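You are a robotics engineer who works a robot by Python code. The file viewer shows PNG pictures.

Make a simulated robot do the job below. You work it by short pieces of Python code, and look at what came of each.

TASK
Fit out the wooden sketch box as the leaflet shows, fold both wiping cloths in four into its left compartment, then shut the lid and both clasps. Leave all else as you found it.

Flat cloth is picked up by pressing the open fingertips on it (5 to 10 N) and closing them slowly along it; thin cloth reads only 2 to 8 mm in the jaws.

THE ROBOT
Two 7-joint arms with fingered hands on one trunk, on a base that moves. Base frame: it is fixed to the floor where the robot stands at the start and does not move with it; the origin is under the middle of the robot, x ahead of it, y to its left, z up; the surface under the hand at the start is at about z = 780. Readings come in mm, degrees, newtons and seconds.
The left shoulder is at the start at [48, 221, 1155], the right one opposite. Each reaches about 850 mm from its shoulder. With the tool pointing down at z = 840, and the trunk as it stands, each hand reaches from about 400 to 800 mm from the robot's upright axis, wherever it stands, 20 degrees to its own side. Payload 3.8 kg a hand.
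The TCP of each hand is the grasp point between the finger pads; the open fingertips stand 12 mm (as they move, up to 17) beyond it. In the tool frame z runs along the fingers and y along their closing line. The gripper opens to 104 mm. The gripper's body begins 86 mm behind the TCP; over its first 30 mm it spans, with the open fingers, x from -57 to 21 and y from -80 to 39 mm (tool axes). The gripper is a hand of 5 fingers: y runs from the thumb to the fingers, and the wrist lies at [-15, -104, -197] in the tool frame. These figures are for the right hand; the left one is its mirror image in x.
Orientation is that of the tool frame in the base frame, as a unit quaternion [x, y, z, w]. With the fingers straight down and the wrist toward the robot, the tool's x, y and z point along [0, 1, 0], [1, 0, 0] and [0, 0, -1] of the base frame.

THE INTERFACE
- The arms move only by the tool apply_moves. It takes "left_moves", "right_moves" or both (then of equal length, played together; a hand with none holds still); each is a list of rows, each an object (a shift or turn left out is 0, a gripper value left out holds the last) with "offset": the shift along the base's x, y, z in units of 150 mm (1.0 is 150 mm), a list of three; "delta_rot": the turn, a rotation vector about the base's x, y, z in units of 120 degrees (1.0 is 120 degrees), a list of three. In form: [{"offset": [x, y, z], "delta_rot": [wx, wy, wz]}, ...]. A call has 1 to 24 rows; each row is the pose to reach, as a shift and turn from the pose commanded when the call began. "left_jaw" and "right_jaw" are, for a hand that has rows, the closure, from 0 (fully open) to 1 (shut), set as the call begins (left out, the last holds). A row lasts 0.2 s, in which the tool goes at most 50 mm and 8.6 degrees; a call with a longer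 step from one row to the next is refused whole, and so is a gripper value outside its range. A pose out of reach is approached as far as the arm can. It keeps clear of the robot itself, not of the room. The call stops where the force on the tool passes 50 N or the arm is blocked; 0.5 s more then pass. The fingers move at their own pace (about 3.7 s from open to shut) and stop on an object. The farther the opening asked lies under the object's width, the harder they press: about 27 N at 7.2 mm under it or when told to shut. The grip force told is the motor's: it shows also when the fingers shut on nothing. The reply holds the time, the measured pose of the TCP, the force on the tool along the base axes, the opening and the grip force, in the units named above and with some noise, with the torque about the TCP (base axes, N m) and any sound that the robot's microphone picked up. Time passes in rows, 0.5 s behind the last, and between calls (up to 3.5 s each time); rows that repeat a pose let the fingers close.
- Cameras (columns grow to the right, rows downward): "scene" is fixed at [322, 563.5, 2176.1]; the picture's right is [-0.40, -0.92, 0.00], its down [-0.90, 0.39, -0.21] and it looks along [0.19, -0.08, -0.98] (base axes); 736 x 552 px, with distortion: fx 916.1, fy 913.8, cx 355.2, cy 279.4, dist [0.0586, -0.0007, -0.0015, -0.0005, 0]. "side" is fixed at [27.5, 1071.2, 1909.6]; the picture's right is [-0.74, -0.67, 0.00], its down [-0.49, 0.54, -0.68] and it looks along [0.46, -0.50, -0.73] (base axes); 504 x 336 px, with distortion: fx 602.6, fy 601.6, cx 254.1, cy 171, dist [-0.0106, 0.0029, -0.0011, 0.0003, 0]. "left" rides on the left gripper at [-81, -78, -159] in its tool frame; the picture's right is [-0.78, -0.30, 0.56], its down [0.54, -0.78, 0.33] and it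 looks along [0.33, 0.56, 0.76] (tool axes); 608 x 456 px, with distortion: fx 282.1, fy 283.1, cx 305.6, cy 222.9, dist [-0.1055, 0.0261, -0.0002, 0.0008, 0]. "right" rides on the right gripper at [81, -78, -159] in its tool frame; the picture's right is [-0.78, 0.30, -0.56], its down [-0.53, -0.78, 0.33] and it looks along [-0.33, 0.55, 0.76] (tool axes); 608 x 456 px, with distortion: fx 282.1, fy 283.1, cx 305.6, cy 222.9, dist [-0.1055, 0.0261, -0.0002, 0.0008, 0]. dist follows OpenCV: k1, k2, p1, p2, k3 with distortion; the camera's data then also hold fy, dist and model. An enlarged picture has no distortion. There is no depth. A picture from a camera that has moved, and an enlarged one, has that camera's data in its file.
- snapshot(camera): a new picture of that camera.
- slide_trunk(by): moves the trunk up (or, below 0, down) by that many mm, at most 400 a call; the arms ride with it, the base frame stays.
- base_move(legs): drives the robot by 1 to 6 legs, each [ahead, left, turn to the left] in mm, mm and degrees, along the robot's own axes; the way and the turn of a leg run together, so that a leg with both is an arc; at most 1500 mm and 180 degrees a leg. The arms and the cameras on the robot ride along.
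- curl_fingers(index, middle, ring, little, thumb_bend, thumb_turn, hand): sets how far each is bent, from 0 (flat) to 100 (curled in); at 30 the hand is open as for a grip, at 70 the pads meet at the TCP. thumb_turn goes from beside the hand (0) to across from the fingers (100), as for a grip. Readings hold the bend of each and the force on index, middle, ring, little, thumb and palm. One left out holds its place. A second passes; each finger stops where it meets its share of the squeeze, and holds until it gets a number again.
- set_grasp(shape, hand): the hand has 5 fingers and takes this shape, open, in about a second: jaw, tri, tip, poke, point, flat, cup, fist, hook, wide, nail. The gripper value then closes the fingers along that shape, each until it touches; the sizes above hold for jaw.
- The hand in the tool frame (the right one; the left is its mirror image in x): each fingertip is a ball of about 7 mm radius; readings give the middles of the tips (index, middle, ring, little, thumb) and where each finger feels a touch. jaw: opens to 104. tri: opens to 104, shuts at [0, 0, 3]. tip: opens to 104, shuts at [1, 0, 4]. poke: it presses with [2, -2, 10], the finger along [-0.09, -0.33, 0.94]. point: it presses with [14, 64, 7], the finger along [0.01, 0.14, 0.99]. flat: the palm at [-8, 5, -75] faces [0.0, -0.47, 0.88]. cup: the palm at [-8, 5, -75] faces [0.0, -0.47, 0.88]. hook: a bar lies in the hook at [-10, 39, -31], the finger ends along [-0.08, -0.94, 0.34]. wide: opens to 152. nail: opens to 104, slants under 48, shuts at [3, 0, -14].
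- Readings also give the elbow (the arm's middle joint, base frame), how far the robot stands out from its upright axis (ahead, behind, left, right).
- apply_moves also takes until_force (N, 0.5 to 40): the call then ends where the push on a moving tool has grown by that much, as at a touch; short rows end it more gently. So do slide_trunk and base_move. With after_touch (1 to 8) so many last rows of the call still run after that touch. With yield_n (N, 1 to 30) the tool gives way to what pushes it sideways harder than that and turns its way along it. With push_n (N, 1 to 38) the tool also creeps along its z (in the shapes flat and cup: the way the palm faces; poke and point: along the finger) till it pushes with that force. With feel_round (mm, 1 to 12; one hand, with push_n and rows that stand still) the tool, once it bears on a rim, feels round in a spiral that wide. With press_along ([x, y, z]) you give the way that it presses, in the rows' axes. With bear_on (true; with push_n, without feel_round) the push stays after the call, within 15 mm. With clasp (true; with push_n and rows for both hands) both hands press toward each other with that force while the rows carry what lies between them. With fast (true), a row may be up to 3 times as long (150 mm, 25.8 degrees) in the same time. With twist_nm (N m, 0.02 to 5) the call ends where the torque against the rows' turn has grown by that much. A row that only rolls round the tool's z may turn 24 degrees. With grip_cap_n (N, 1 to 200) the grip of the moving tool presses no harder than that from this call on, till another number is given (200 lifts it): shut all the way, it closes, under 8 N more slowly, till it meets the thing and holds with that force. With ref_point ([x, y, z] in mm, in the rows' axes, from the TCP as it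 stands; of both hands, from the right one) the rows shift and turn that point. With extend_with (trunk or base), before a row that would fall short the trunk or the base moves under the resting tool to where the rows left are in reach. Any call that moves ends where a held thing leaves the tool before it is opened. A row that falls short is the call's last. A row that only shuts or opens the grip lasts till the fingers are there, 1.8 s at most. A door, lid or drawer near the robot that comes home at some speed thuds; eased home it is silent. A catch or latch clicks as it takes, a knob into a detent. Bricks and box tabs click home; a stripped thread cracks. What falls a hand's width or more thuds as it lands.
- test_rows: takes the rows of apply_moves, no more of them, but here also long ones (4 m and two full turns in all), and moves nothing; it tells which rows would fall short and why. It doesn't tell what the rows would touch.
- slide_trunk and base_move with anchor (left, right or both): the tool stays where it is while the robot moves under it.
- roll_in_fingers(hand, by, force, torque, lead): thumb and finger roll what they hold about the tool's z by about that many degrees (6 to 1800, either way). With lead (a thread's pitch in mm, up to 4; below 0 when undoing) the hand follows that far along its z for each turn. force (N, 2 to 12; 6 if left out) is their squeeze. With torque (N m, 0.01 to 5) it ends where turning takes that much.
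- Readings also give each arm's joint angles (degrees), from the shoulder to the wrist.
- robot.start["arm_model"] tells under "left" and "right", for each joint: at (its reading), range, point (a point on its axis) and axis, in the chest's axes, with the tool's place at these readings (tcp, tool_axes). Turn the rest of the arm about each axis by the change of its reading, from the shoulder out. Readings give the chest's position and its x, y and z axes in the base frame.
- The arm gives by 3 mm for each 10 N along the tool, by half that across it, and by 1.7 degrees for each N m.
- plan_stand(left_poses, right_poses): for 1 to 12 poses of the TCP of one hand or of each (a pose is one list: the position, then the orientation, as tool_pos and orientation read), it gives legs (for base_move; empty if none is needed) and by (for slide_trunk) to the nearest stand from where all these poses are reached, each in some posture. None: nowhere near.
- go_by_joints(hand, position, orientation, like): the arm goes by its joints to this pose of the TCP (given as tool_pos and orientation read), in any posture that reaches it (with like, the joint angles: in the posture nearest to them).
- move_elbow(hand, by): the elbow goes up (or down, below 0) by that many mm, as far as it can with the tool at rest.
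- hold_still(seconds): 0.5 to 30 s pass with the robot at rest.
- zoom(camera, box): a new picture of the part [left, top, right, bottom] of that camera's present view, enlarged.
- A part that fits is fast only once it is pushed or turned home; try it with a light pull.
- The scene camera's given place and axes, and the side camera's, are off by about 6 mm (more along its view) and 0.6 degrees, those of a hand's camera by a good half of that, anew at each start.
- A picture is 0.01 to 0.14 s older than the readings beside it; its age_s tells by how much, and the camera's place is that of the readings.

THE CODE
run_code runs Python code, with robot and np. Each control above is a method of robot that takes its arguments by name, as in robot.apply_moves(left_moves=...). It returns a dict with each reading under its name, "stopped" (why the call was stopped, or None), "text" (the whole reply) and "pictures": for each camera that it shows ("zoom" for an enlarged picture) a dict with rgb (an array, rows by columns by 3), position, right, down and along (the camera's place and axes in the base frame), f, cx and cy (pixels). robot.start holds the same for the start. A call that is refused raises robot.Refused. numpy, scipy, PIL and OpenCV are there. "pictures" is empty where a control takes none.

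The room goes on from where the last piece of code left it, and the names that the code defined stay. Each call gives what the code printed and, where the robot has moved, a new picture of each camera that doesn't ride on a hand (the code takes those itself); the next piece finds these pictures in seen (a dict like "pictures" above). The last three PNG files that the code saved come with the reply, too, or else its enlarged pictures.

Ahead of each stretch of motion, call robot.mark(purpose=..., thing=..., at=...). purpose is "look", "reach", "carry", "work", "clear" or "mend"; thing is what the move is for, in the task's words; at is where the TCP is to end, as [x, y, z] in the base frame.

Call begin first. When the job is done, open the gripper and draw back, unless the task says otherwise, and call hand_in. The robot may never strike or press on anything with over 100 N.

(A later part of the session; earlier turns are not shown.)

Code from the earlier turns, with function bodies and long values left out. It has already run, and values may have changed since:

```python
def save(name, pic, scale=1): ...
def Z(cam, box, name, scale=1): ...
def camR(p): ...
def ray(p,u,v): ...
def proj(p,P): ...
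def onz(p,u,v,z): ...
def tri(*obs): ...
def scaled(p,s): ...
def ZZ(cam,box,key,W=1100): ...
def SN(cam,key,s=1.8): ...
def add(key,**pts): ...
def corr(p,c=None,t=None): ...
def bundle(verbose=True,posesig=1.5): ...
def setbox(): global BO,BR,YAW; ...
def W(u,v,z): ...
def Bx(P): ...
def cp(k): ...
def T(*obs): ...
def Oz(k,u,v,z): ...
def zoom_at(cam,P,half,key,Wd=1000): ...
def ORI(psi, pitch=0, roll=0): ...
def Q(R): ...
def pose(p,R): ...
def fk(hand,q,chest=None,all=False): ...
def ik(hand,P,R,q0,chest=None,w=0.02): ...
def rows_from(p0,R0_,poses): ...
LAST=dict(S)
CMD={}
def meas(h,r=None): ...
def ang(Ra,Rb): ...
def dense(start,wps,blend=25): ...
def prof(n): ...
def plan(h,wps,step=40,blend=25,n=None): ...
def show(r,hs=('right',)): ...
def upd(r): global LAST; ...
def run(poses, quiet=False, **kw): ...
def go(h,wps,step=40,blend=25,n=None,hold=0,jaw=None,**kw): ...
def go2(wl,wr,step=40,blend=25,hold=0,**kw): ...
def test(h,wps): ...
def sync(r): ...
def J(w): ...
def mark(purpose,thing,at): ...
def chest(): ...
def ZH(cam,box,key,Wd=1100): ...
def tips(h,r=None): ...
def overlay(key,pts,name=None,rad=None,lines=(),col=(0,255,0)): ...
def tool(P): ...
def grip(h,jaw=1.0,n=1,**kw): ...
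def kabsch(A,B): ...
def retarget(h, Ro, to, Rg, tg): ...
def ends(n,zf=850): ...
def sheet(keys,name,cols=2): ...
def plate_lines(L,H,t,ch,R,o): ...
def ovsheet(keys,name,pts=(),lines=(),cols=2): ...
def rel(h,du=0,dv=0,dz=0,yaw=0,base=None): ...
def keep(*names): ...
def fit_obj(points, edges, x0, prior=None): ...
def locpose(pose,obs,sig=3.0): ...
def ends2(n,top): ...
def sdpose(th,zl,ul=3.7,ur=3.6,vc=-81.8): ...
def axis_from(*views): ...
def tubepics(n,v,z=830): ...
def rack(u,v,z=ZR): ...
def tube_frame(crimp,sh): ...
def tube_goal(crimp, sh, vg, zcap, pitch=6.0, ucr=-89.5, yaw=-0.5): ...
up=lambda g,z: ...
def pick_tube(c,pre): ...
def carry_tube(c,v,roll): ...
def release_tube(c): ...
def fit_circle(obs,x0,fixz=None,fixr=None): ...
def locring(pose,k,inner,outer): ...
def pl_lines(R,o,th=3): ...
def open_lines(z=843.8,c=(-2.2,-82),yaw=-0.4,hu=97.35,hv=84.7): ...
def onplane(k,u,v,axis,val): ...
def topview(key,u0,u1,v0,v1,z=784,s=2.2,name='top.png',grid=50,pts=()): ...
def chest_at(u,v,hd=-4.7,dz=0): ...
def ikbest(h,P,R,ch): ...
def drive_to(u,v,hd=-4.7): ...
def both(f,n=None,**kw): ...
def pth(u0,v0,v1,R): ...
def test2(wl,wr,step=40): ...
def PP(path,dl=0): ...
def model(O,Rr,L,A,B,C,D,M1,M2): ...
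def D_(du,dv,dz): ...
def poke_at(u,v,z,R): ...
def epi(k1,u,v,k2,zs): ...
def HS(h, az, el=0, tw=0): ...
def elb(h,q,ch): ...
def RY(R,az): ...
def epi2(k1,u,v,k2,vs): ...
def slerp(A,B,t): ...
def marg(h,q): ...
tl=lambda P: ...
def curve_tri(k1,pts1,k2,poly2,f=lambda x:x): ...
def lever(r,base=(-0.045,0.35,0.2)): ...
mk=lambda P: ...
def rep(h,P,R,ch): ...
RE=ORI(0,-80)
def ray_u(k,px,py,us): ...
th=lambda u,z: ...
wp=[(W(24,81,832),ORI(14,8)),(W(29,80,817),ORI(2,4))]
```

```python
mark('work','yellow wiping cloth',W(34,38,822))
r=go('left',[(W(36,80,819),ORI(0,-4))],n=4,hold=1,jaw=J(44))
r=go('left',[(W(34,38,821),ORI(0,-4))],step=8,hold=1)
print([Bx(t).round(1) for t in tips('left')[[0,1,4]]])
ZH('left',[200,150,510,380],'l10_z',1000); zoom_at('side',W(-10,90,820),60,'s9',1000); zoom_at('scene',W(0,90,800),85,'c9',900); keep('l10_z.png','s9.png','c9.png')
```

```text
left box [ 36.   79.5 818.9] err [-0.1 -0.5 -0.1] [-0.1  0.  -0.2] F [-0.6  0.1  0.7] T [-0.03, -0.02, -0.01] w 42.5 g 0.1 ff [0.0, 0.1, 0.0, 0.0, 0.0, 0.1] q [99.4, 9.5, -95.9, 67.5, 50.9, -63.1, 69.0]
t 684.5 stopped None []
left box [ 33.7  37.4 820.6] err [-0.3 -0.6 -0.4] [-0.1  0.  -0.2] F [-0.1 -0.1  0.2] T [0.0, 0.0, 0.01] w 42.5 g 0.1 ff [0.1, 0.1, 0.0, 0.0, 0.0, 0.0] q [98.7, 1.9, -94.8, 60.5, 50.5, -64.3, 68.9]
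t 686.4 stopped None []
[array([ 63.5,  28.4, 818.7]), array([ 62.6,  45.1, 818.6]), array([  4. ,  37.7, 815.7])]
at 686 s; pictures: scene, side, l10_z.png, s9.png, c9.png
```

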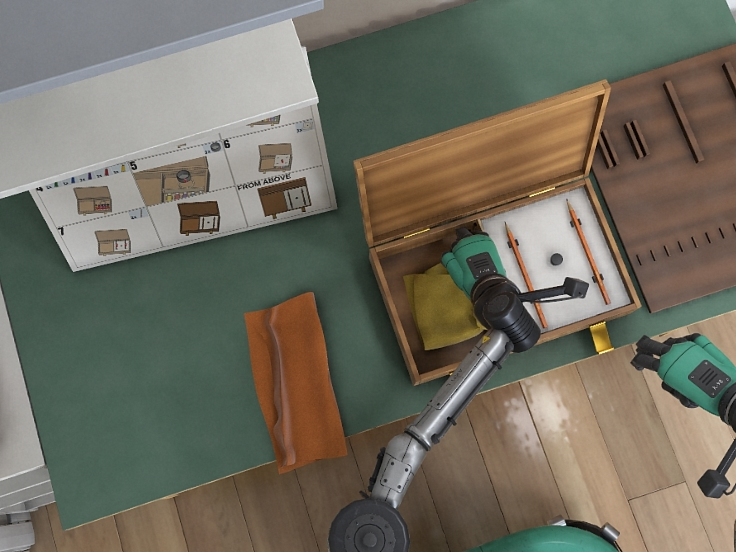

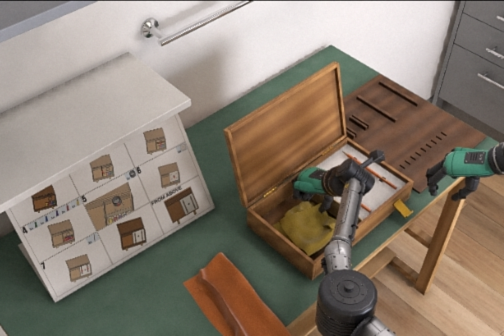

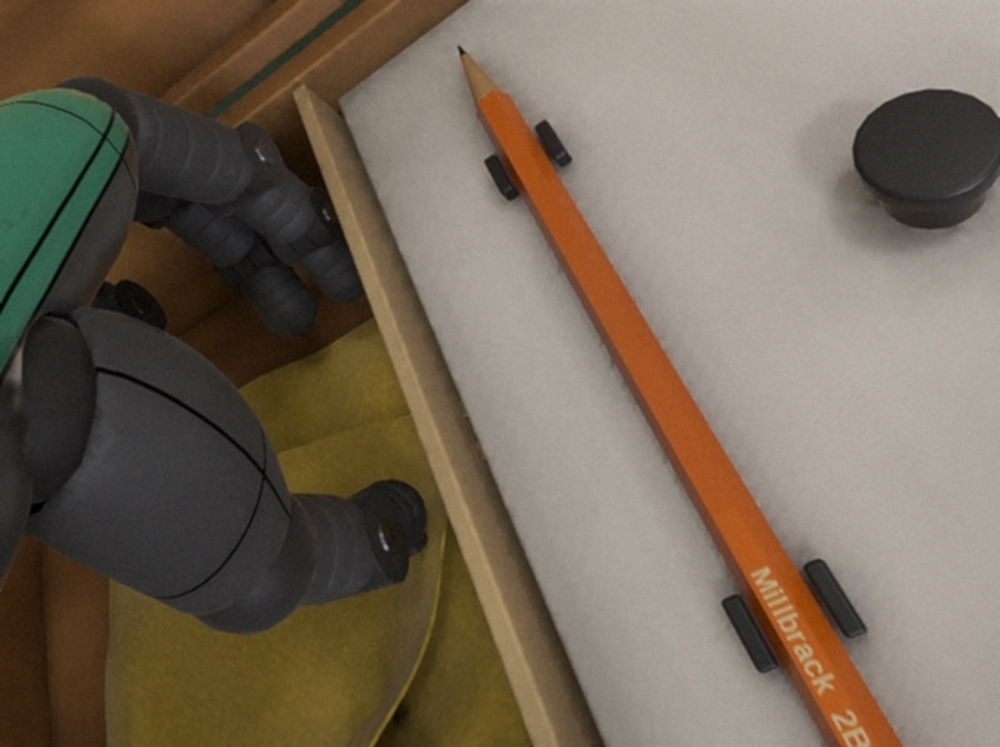

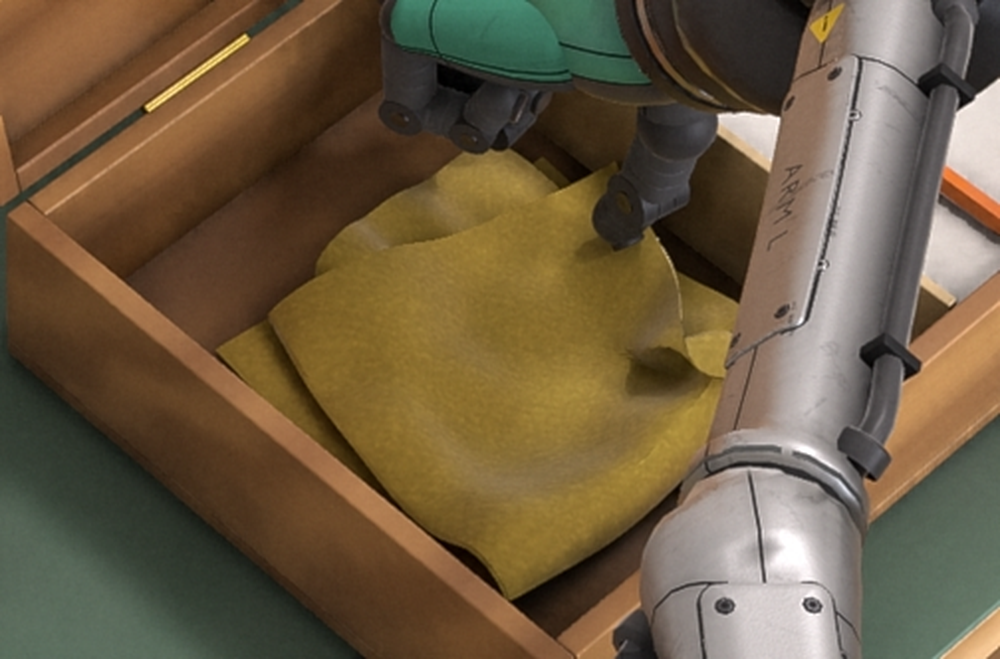

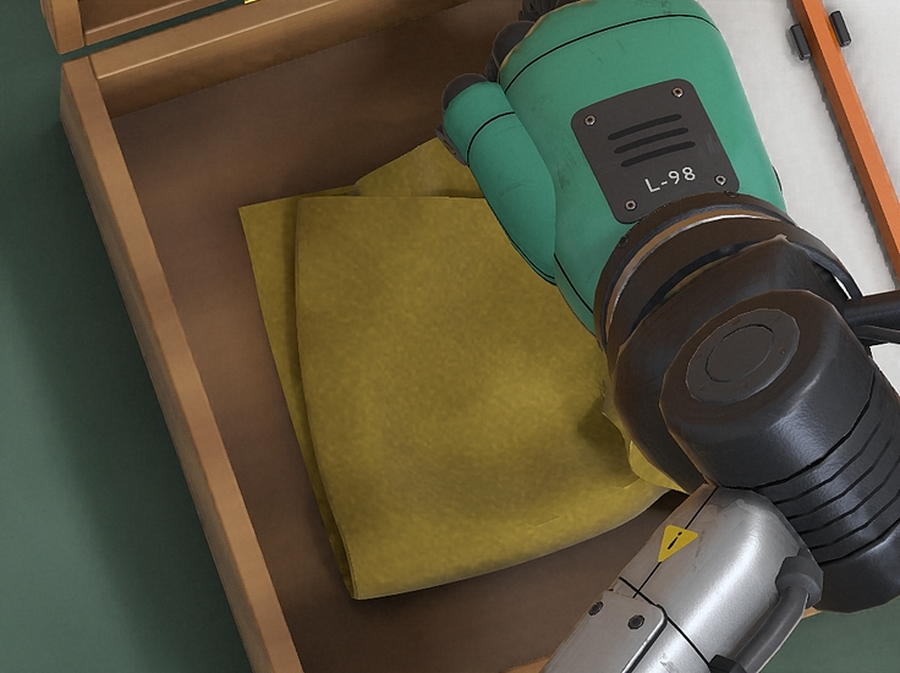

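```python
mark('reach','orange wiping cloth',W(-156,352,785))
r=go('left',[(W(28,46,885),ORI(0,-6)),(W(-40,150,950),ORI(-2,-25)),(W(-130,290,925),ORI(-4,-52))],step=34,blend=35,jaw=J(50))
zoom_at('side',W(-10,85,805),50,'s9',1100); zoom_at('scene',W(0,85,800),75,'c9',1100); keep('s9.png','c9.png')
```

```text
left box [-129.6  290.2  924.5] err [ 0.4  0.2 -0.5] [-0.1 -0.  -0.3] F [-0.4  0.4  0.2] T [-0.03, 0.02, -0.05] w 48.0 g 0.1 ff [0.1, 0.0, 0.0, 0.0, 0.1, 0.0] q [100.3, 74.2, -113.1, 143.9, -26.4, -69.3, 101.8]
t 689.4 stopped None []
at 689 s; pictures: scene, side, s9.png, c9.png
```

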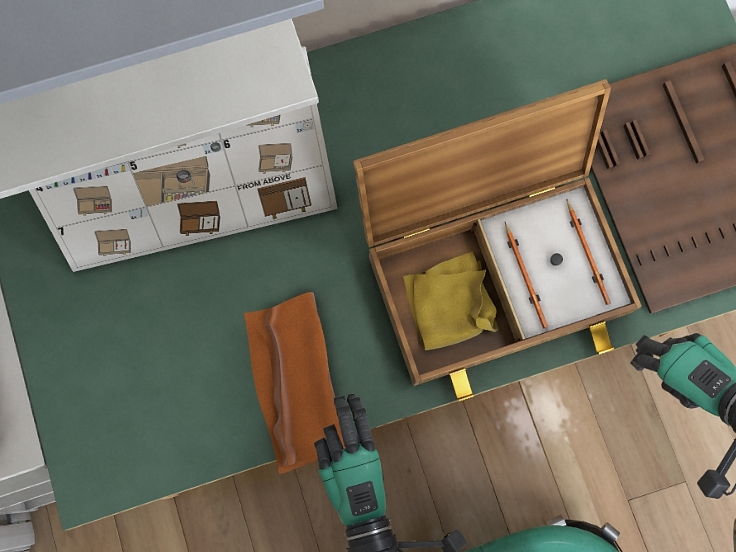

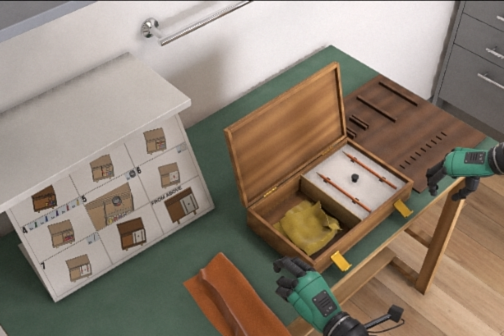

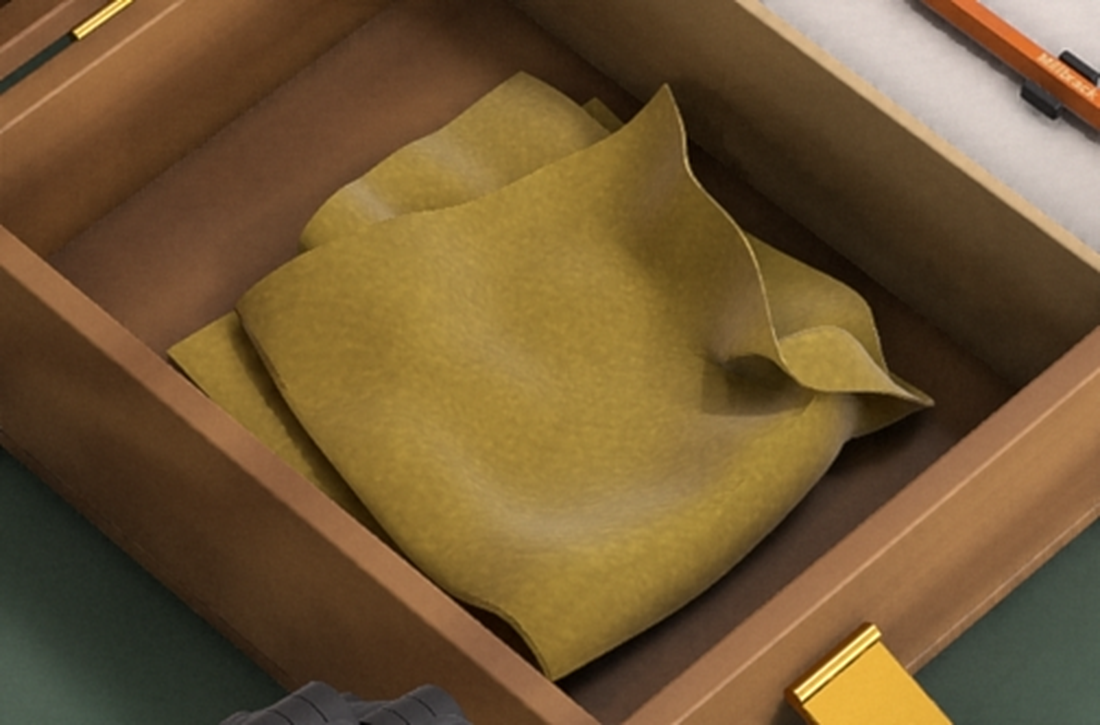

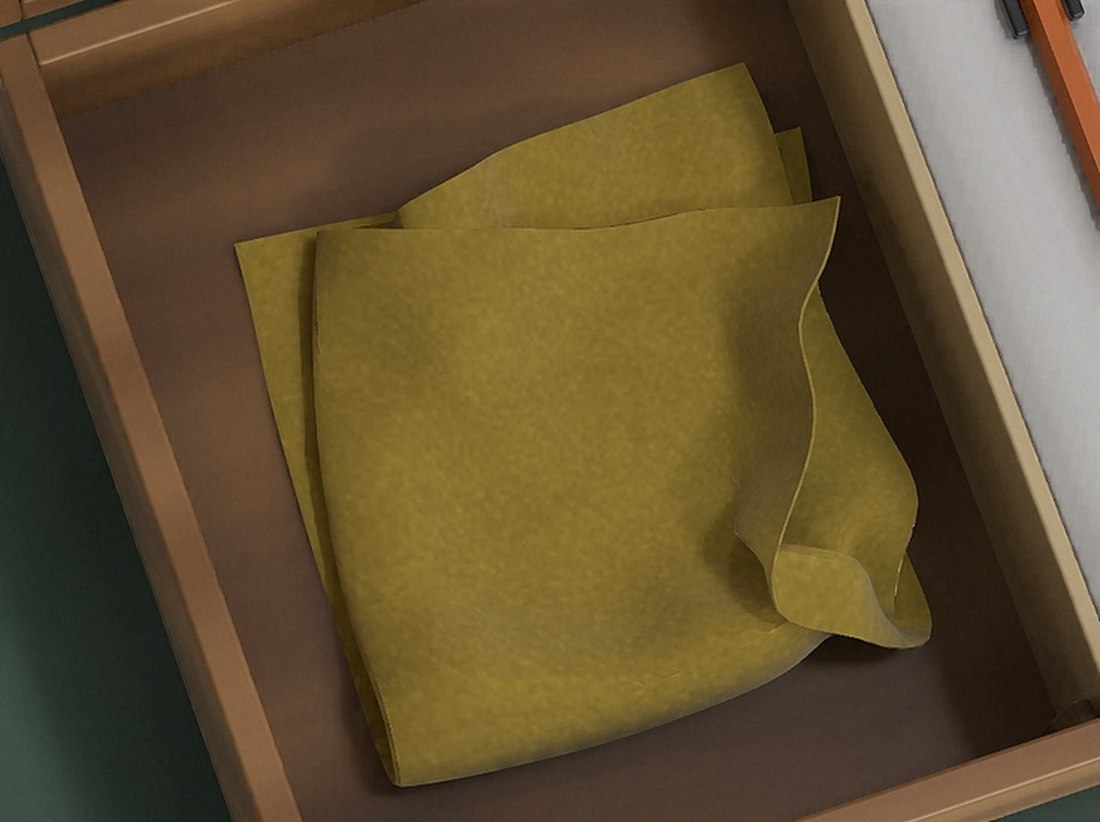

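```python
for nm,a,b in [('outer corner',(667,82),(840,197)),('3rd',(521,70),(744,63)),('2nd',(596,98),(801,127)),('crease top',(237,305),(317,233)),('crease low',(167,351),(234,243)),('ruffle',(779,345),(780,548)),('ruffle2',(812,390),(785,618)),('fold tip',(933,403),(925,645)),('edge mid',(745,235),(812,410)),('foot',(715,360),(735,528)),('centre',(553,680),(398,786))]:
    print(nm,T(('s9',*a),('c9',*b)))
```

```text
outer corner (array([ 22.3,  16.2, 815.5]), [0.1, 0.1])
3rd (array([ 60.7,  20.1, 790.1]), [0.0, 0.0])
2nd (array([ 43.8,  13.4, 789.3]), [0.0, 0.0])
crease top (array([ 53.7, 118.8, 796.7]), [0.2, 0.2])
crease low (array([ 58.5, 135.3, 790.5]), [0.2, 0.2])
ruffle (array([-43.1,  53.4, 815.1]), [0.6, 0.6])
ruffle2 (array([-56.9,  57.9, 816.3]), [0.2, 0.2])
fold tip (array([-69.2,  29.5, 798. ]), [0.1, 0.1])
edge mid (array([-18.6,  37.3, 816.7]), [0.8, 0.8])
foot (array([-33.9,  60.1, 806.9]), [1.0, 1.0])
centre (array([-62.1, 142.3, 798.5]), [0.4, 0.4])
at 689 s; pictures: none, as the robot has not moved
```

```python
mark('work','yellow wiping cloth',W(-36,30,817))
wp=[(W(-60,130,900),ORI(0,-22)),(W(-40,88,850),ORI(0,-6)),(W(-40,82,818),ORI(0,-4))]
test('left',wp)
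r=go('left',wp,step=30,blend=25,jaw=J(8))
r=go('left',[(W(-40,55,817),ORI(0,-4)),(W(-35,30,814),ORI(0,-4))],step=9,blend=10,hold=0)
r=go('left',[(W(-36,34,870),ORI(0,-8)),(W(-70,150,935),ORI(-2,-30)),(W(-135,290,920),ORI(-4,-52))],step=34,blend=35,jaw=J(50))
zoom_at('side',W(-10,85,805),50,'s9',1100); zoom_at('scene',W(0,85,800),75,'c9',1100); keep('s9.png','c9.png')
```

```text
every row is in reach
left fingertips at the last pose, as now bent (base frame): [[508.0, 333.0, 816.0], [509.0, 350.0, 816.0], [468.0, 370.0, 872.0], [467.0, 383.0, 879.0], [445.0, 347.0, 813.0]]
left box [-40.4  82.2 817.6] err [-0.4  0.2 -0.4] [ 0.   0.1 -0. ] F [-0.9 -0.1  0.9] T [0.01, -0.04, 0.02] w 7.4 g 0.0 ff [0.1, 0.1, 0.1, 0.0, 0.0, 0.0] q [99.5, 18.0, -96.3, 90.0, 45.8, -72.3, 80.7]
t 692.3 stopped None []
left box [-34.5  30.7 813.4] err [ 0.5  0.6 -0.6] [0.  0.1 0.2] F [-1.   1.2  0.8] T [-0.06, -0.08, 0.0] w 7.4 g 0.1 ff [0.7, 0.0, 0.1, 0.0, 0.0, 0.0] q [98.7, 7.9, -96.1, 80.1, 46.1, -72.6, 81.0]
t 694.2 stopped None []
left box [-131.7  284.7  919.5] err [ 2.9 -5.6 -0.5] [-0.   1.  -0.1] F [-0.6  0.5  0.1] T [-0.04, -0.01, -0.06] w 48.4 g 0.1 ff [0.0, 0.0, 0.0, 0.1, 0.0, 0.1] q [102.4, 72.3, -115.5, 143.9, -24.7, -71.3, 102.0]
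t 697.2 stopped None []
at 697 s; pictures: scene, side, s9.png, c9.png
```

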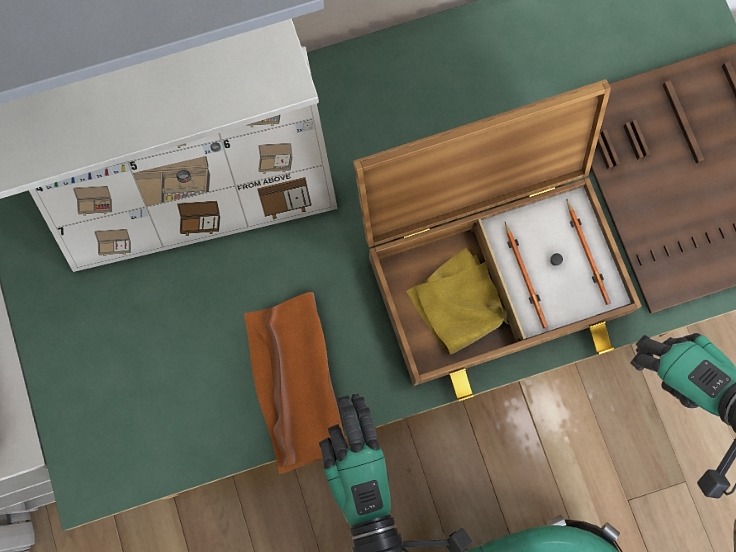

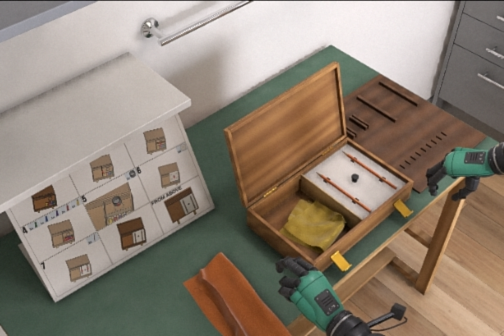

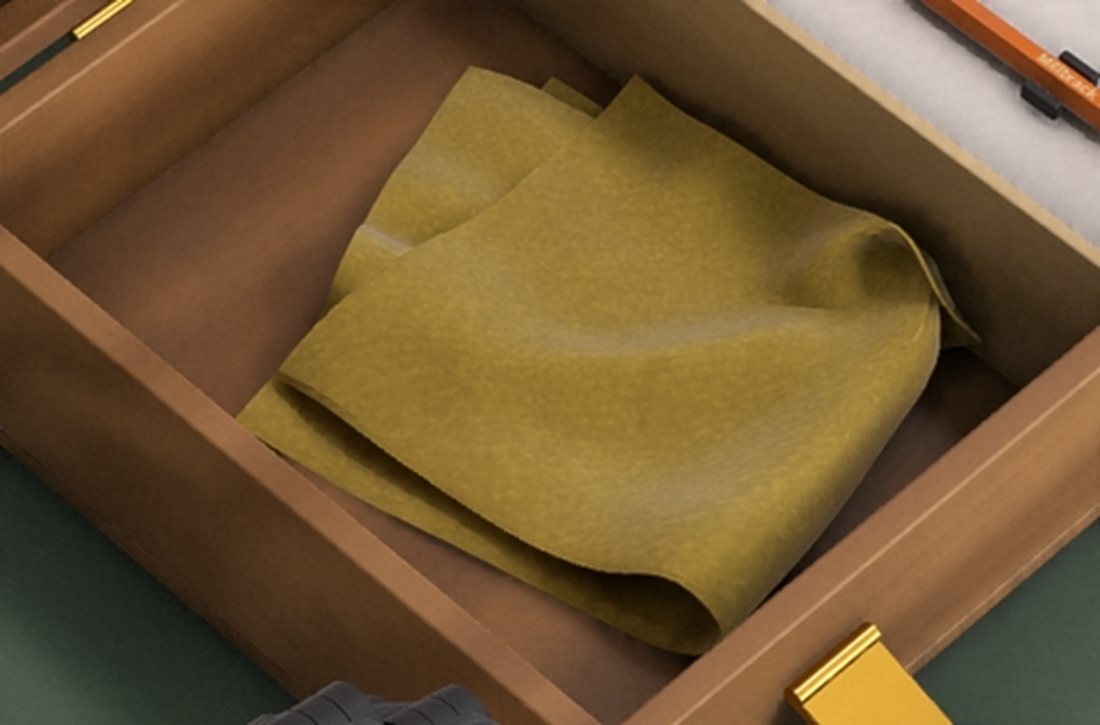

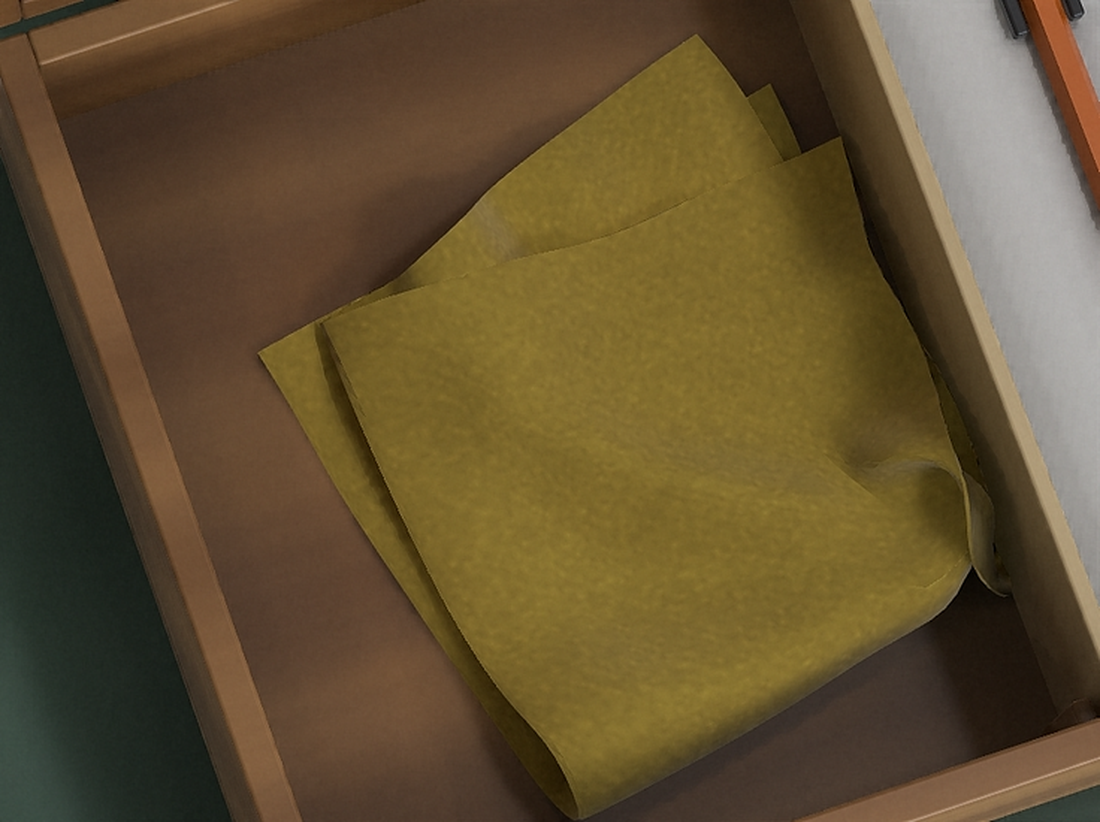

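```python
CMD['left']=meas('left',LAST)
mark('reach','orange wiping cloth',W(-156,355,785))
wp=[(W(-185,335,870),ORI(0,-68)),(W(-200,355,783),RE)]
test('left',wp); test('left',wp+[(W(-155,355,783),RE)])
```

```text
every row is in reach
left fingertips at the last pose, as now bent (base frame): [[349.0, 620.0, 814.0], [350.0, 638.0, 814.0], [287.0, 659.0, 786.0], [281.0, 672.0, 786.0], [337.0, 630.0, 750.0]]
every row is in reach
left fingertips at the last pose, as now bent (base frame): [[393.0, 616.0, 814.0], [395.0, 634.0, 814.0], [331.0, 655.0, 786.0], [325.0, 668.0, 786.0], [382.0, 626.0, 750.0]]
at 697 s; pictures: scene, side
```

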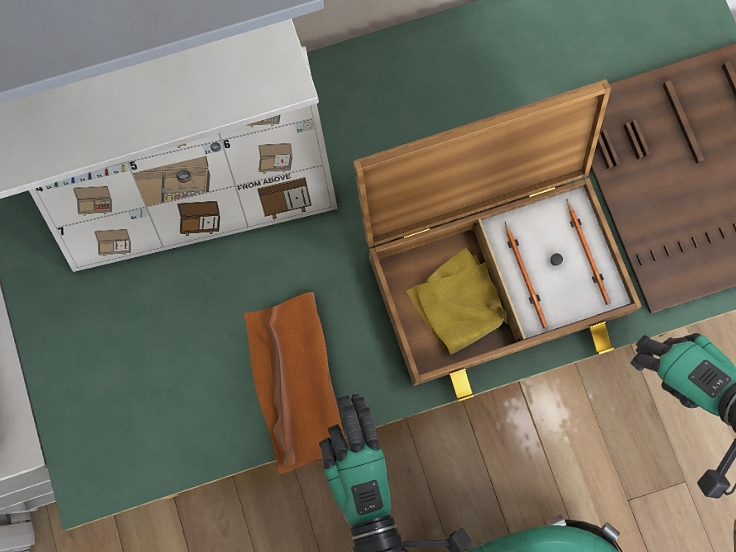

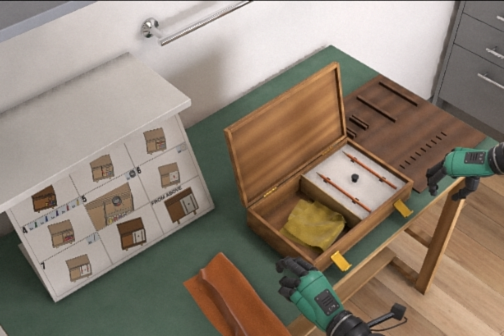

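```python
r=robot.set_grasp(shape='tip',hand='left'); upd(r)
r=go('left',wp,step=24,blend=25,hold=2,jaw=J(40))
print(r['left_fingertips'])
ZH('left',[200,170,440,350],'l9_z',1100); zoom_at('scene',W(-150,355,785),60,'c9',1100); keep('l9_z.png','c9.png')
print([Bx(t).round(1) for t in tips('left')])
```

```text
left box [-200.   355.2  783.4] err [0.  0.2 0.4] [ 0.1 -0.1 -0.1] F [-0.7  0.9  0.6] T [0.03, 0.12, -0.12] w 40.2 g 0.0 ff [0.0, 0.0, 0.0, 0.1, 0.0, 0.0] q [60.7, 63.7, -116.7, 112.2, -85.4, -100.2, 134.3]
t 701.0 stopped None []
[[0.2, 26.9, 4.5], [8.8, -3.5, -47.5], [25.4, -6.7, -54.5], [35.8, -7.4, -62.1], [-0.1, -28.0, 2.8]]
[array([-190.9,  355.3,  809.1]), array([-247.4,  364. ,  788.2]), array([-254.8,  380.7,  786.2]), array([-262.4,  391.1,  786.9]), array([-202.1,  355.1,  755.3])]
at 701 s; pictures: scene, side, l9_z.png, c9.png
```

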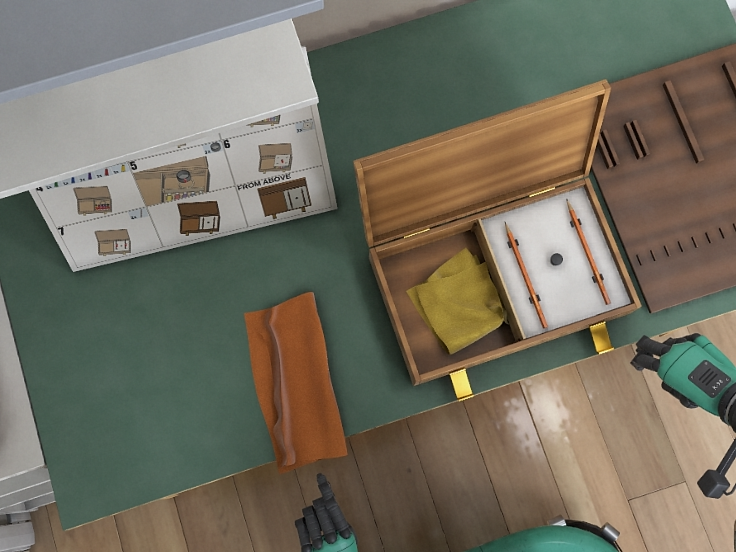

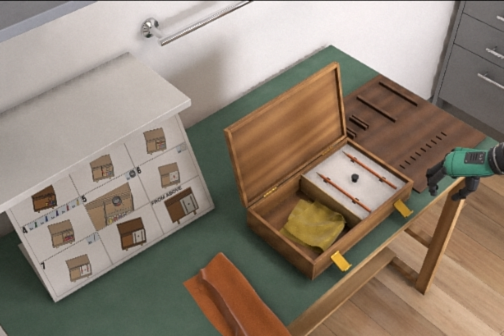

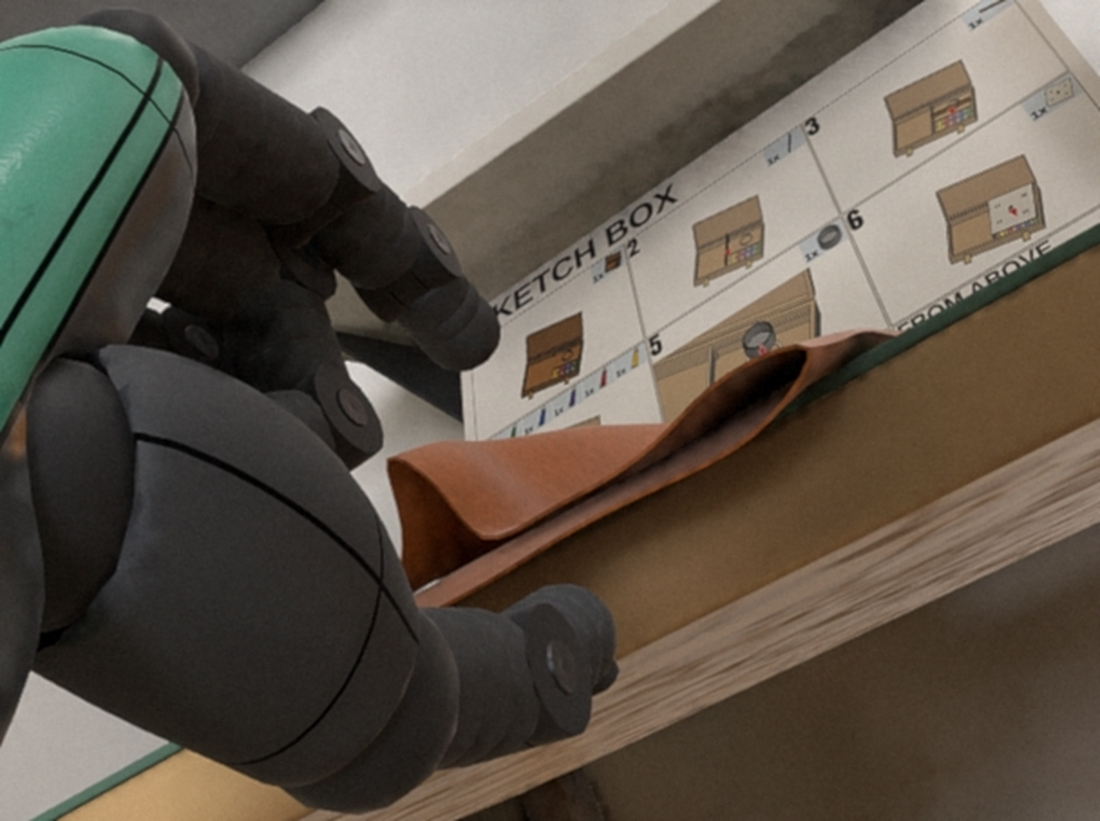

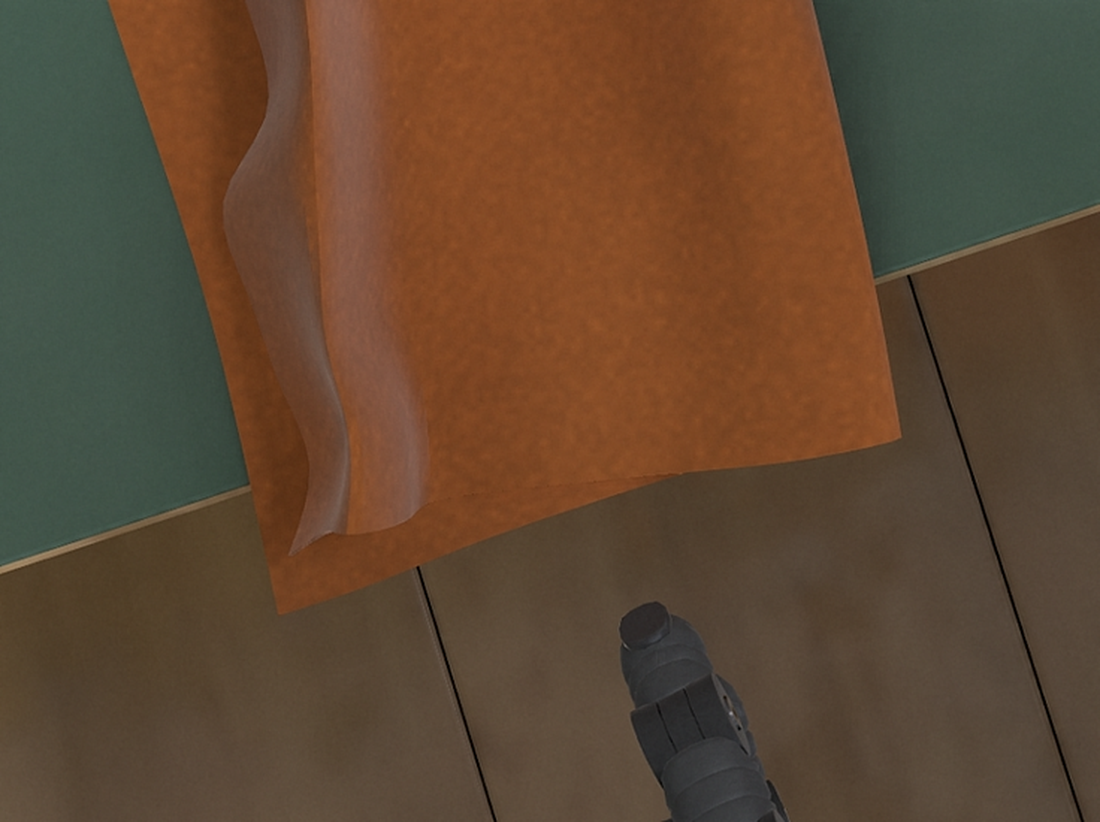

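```python
print('crease',T(('l9_z',805,350),('c9',901,438)))
print('ridge',T(('l9_z',390,461),('c9',345,532)))
for p in [(760,463),(680,475),(600,477),(520,487),(440,503)]: print('top',Oz('c9',*p,785))
for p in [(600,500),(520,530),(400,572),(278,613)]: print('low',Oz('c9',*p,782))
print('table',Oz('c9',878,277,782),Oz('c9',245,487,782))
print('idx',T(('l9_z',458,330),('c9',660,648)), Bx(tips('left')[0]))
curve_tri('l9_z',[(600,516),(540,552)],'c9',[(760,463),(680,475),(600,500),(520,530),(400,572)])
```

```text
crease (array([-171.1,  305.2,  782.2]), [1.8, 1.8])
ridge (array([-157.3,  392.8,  808.3]), [1.0, 1.0])
top [-167.2  326.3  785. ]
top [-164.8  339.3  785. ]
top [-160.9  351.7  785. ]
top [-158.2  364.5  785. ]
top [-156.5  377.6  785. ]
low [-164.3  352.9  782. ]
low [-164.7  366.8  782. ]
low [-164.7  387.3  782. ]
low [-164.5  408.1  782. ]
table [-145.   298.6  782. ] [-143.7  407.   782. ]
idx (array([-190.9,  351.4,  809.9]), [1.6, 1.6]) [-190.9  355.3  809.1]
(600, 516) [-164.2  354.5  776.6] [0.0, 0.0]
(540, 552) [-164.5  367.8  776.2] [0.1, 0.1]
at 701 s; pictures: none, as the robot has not moved
```

```python
r=go('left',[(W(-152.5,356,783),RE),(W(-152,356,821),RE)],step=11,blend=6)
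zs=[820,818,815,812,809,807,806,806,806,806,806,806]; us=[-150,-149,-149,-149.5,-150,-150.5,-151,-151,-151,-151,-151,-151]
r=run({'left':[(W(u,356,z),RE) for u,z in zip(us,zs)]},left_jaw=1.0,grip_cap_n=8)
print(r['left_fingertips'])
ZH('left',[230,190,420,330],'l9_z',1000); zoom_at('scene',W(-150,355,785),60,'c9',1000); keep('l9_z.png','c9.png')
```

```text
left box [-151.6  355.7  821. ] err [ 0.4 -0.4  0. ] [ 0.1 -0.   0.1] F [-0.9  0.7 -0.1] T [0.0, 0.04, -0.09] w 40.2 g 0.0 ff [0.0, 0.0, 0.0, 0.0, 0.0, 0.0] q [65.3, 66.1, -111.3, 114.6, -80.8, -91.8, 133.9]
t 703.4 stopped None []
left box [-150.8  356.3  806.4] err [0.2 0.3 0.4] [ 0.  -0.1 -0. ] F [-0.8  0.7  0.7] T [0.04, 0.15, -0.08] w 0.0 g 8.0 ff [0.0, 0.0, 0.0, 0.1, 0.1, 0.0] q [66.1, 63.9, -113.7, 111.7, -80.5, -93.7, 135.2]
t 706.3 stopped None []
[[-4.7, 4.4, 5.7], [8.8, -3.0, -53.9], [24.6, -6.7, -62.1], [35.8, -7.5, -68.3], [0.9, -5.7, 3.9]]
at 706 s; pictures: scene, side, l9_z.png, c9.png
```

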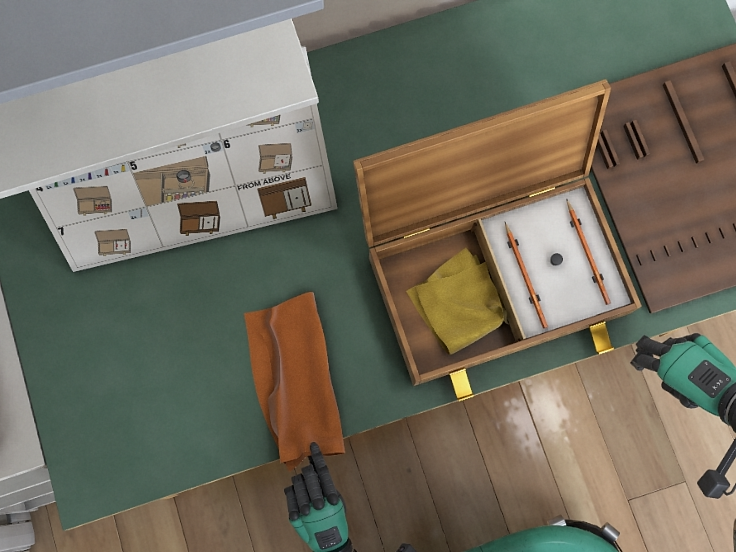

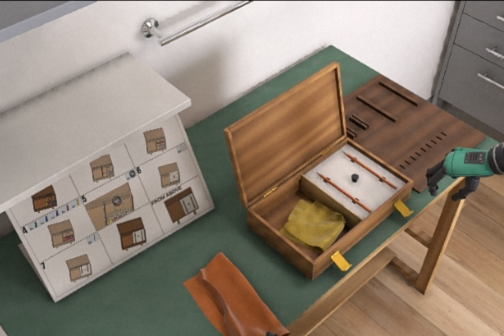

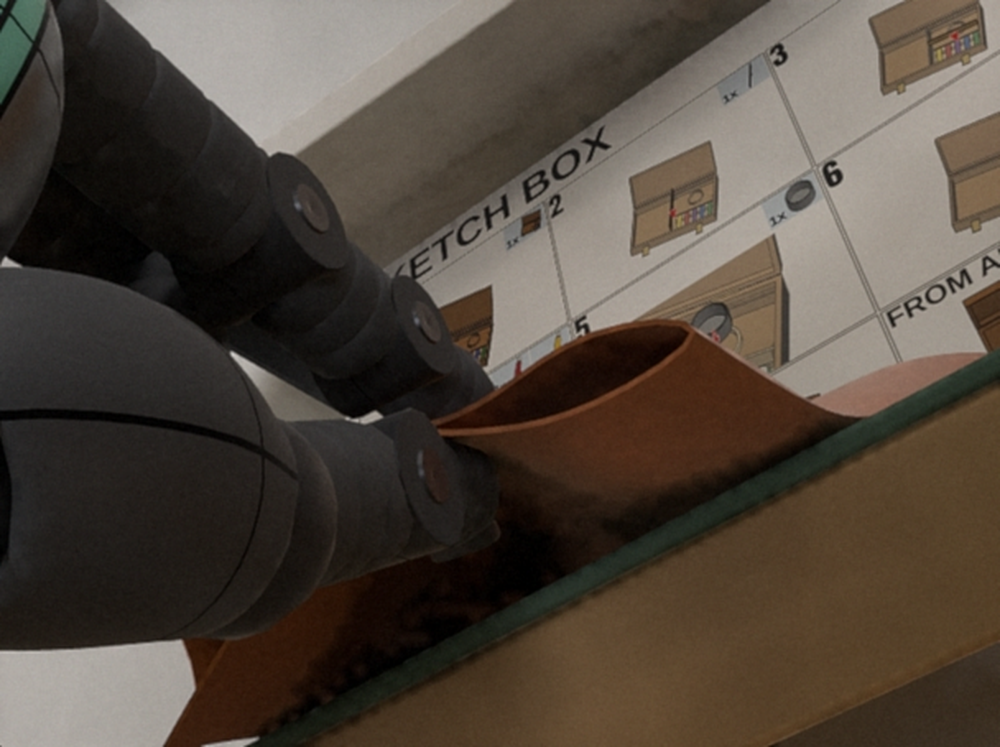

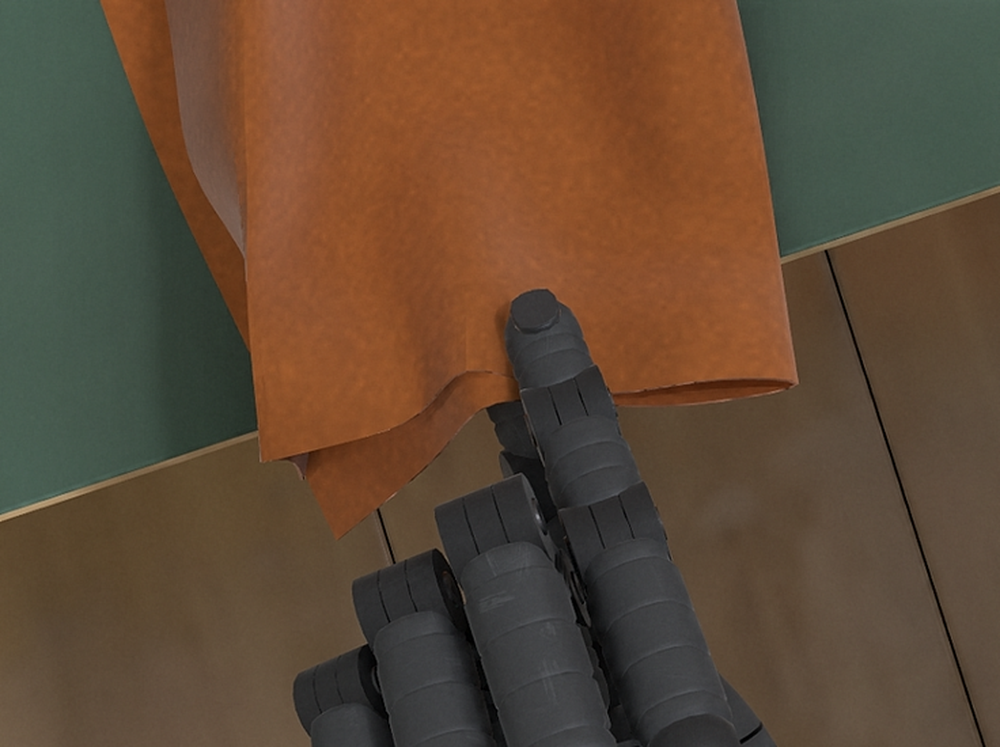

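```python
print(LAST['left_bend'])
mark('carry','orange wiping cloth',W(80,87,1060))
r=go('left',[(W(-138,355,865),ORI(0,-64))],step=16,hold=3)
print(r['left_fingertips'],r['left_bend'])
ZH('left',[230,190,480,380],'l9_z',1000); zoom_at('side',W(-100,355,830),70,'s9',1000); keep('l9_z.png','s9.png')
```

```text
[68.0, 98.0, 100.0, 100.0, 70.0, 100.0]
left box [-137.6  354.7  865.6] err [ 0.4 -0.3  0.6] [-0.2 -0.3  0.2] F [-0.5  0.6 -0.3] T [-0.03, -0.02, -0.09] w 0.0 g 8.5 ff [0.1, 0.0, 0.1, 0.0, 0.0, 0.0] q [75.0, 78.8, -107.7, 132.4, -61.3, -72.6, 124.1]
t 708.9 stopped None []
[[-6.3, 4.1, 4.5], [9.1, -1.9, -59.1], [24.7, -4.3, -65.8], [36.8, -5.3, -70.2], [2.1, -6.2, 4.6]] [68.0, 100.0, 100.0, 100.0, 70.0, 100.0]
at 709 s; pictures: scene, side, l9_z.png, s9.png
```

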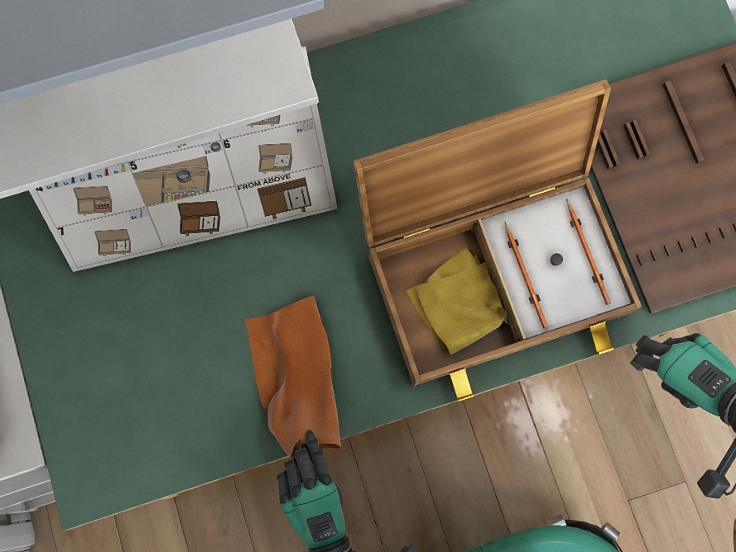

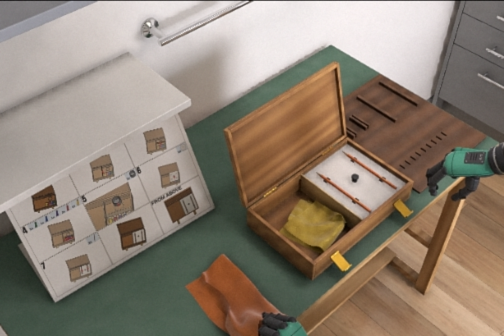

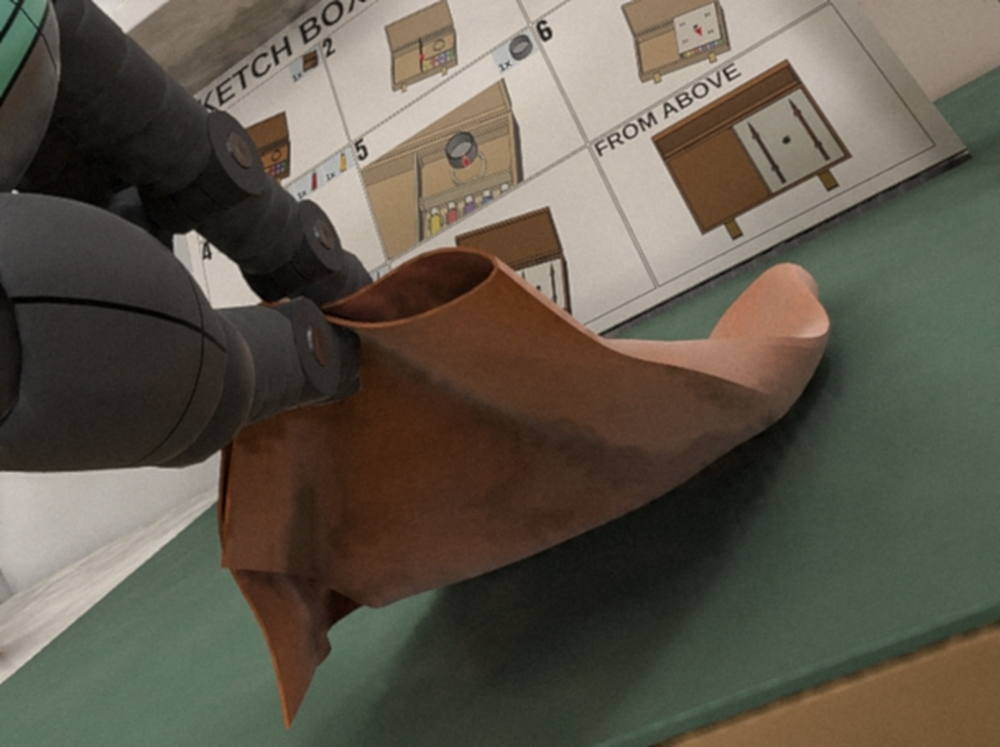

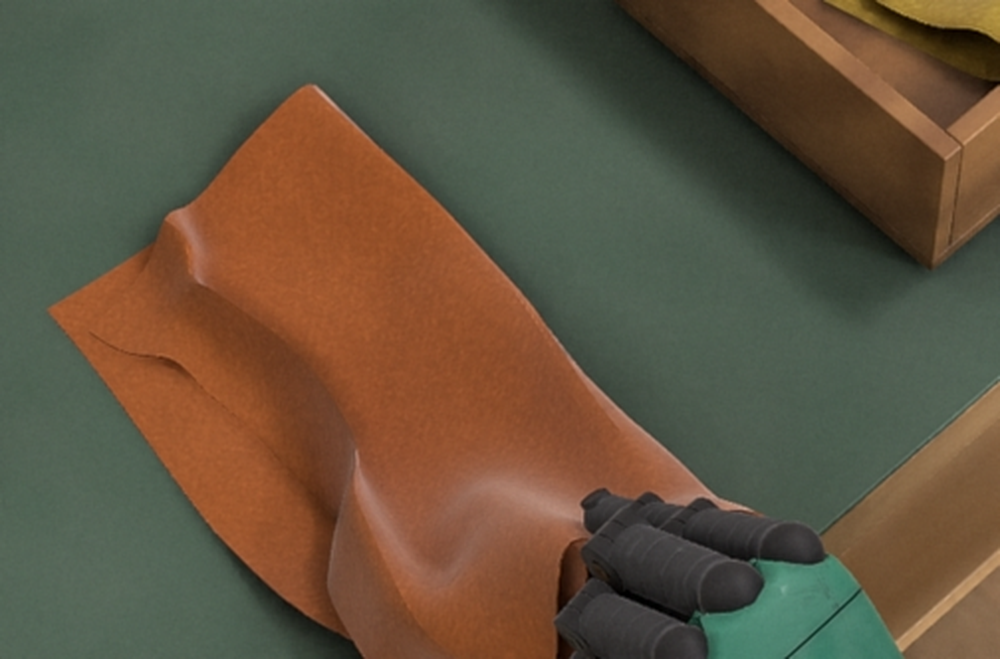

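```python
lift=[(W(-90,350,955),ORI(0,-38)),(W(-25,342,1040),ORI(0,-14)),(W(0,330,1095),ORI(0,-5))]
test('left',lift)
r=go('left',lift,step=26,hold=2,grip_cap_n=4.5)
print(r['left_fingertips'],r['left_bend'])
ZH('left',[230,220,480,400],'l10_z',1100); zoom_at('side',W(0,330,975),90,'s9',1100); keep('l10_z.png','s9.png')
```

```text
every row is in reach
left fingertips at the last pose, as now bent (base frame): [[541.0, 582.0, 1092.0], [531.0, 598.0, 1154.0], [529.0, 614.0, 1161.0], [528.0, 626.0, 1165.0], [532.0, 591.0, 1091.0]]
left box [   0.2  329.3 1095.5] err [ 0.1 -0.7  0.5] [ 0.3 -0.3 -0.1] F [-0.6  0.1  0. ] T [-0.04, -0.08, 0.0] w 0.0 g 4.7 ff [0.0, 0.0, 0.0, 0.0, 0.0, 0.0] q [121.9, 45.5, -81.1, 84.6, 74.7, -80.1, 38.1]
t 712.3 stopped None []
[[-2.4, 4.0, 4.2], [9.3, -1.4, -55.7], [25.4, -4.6, -64.0], [35.8, -6.3, -69.5], [5.1, -6.2, 4.7]] [68.0, 99.0, 100.0, 100.0, 70.0, 100.0]
at 713 s; pictures: scene, side, l10_z.png, s9.png
```

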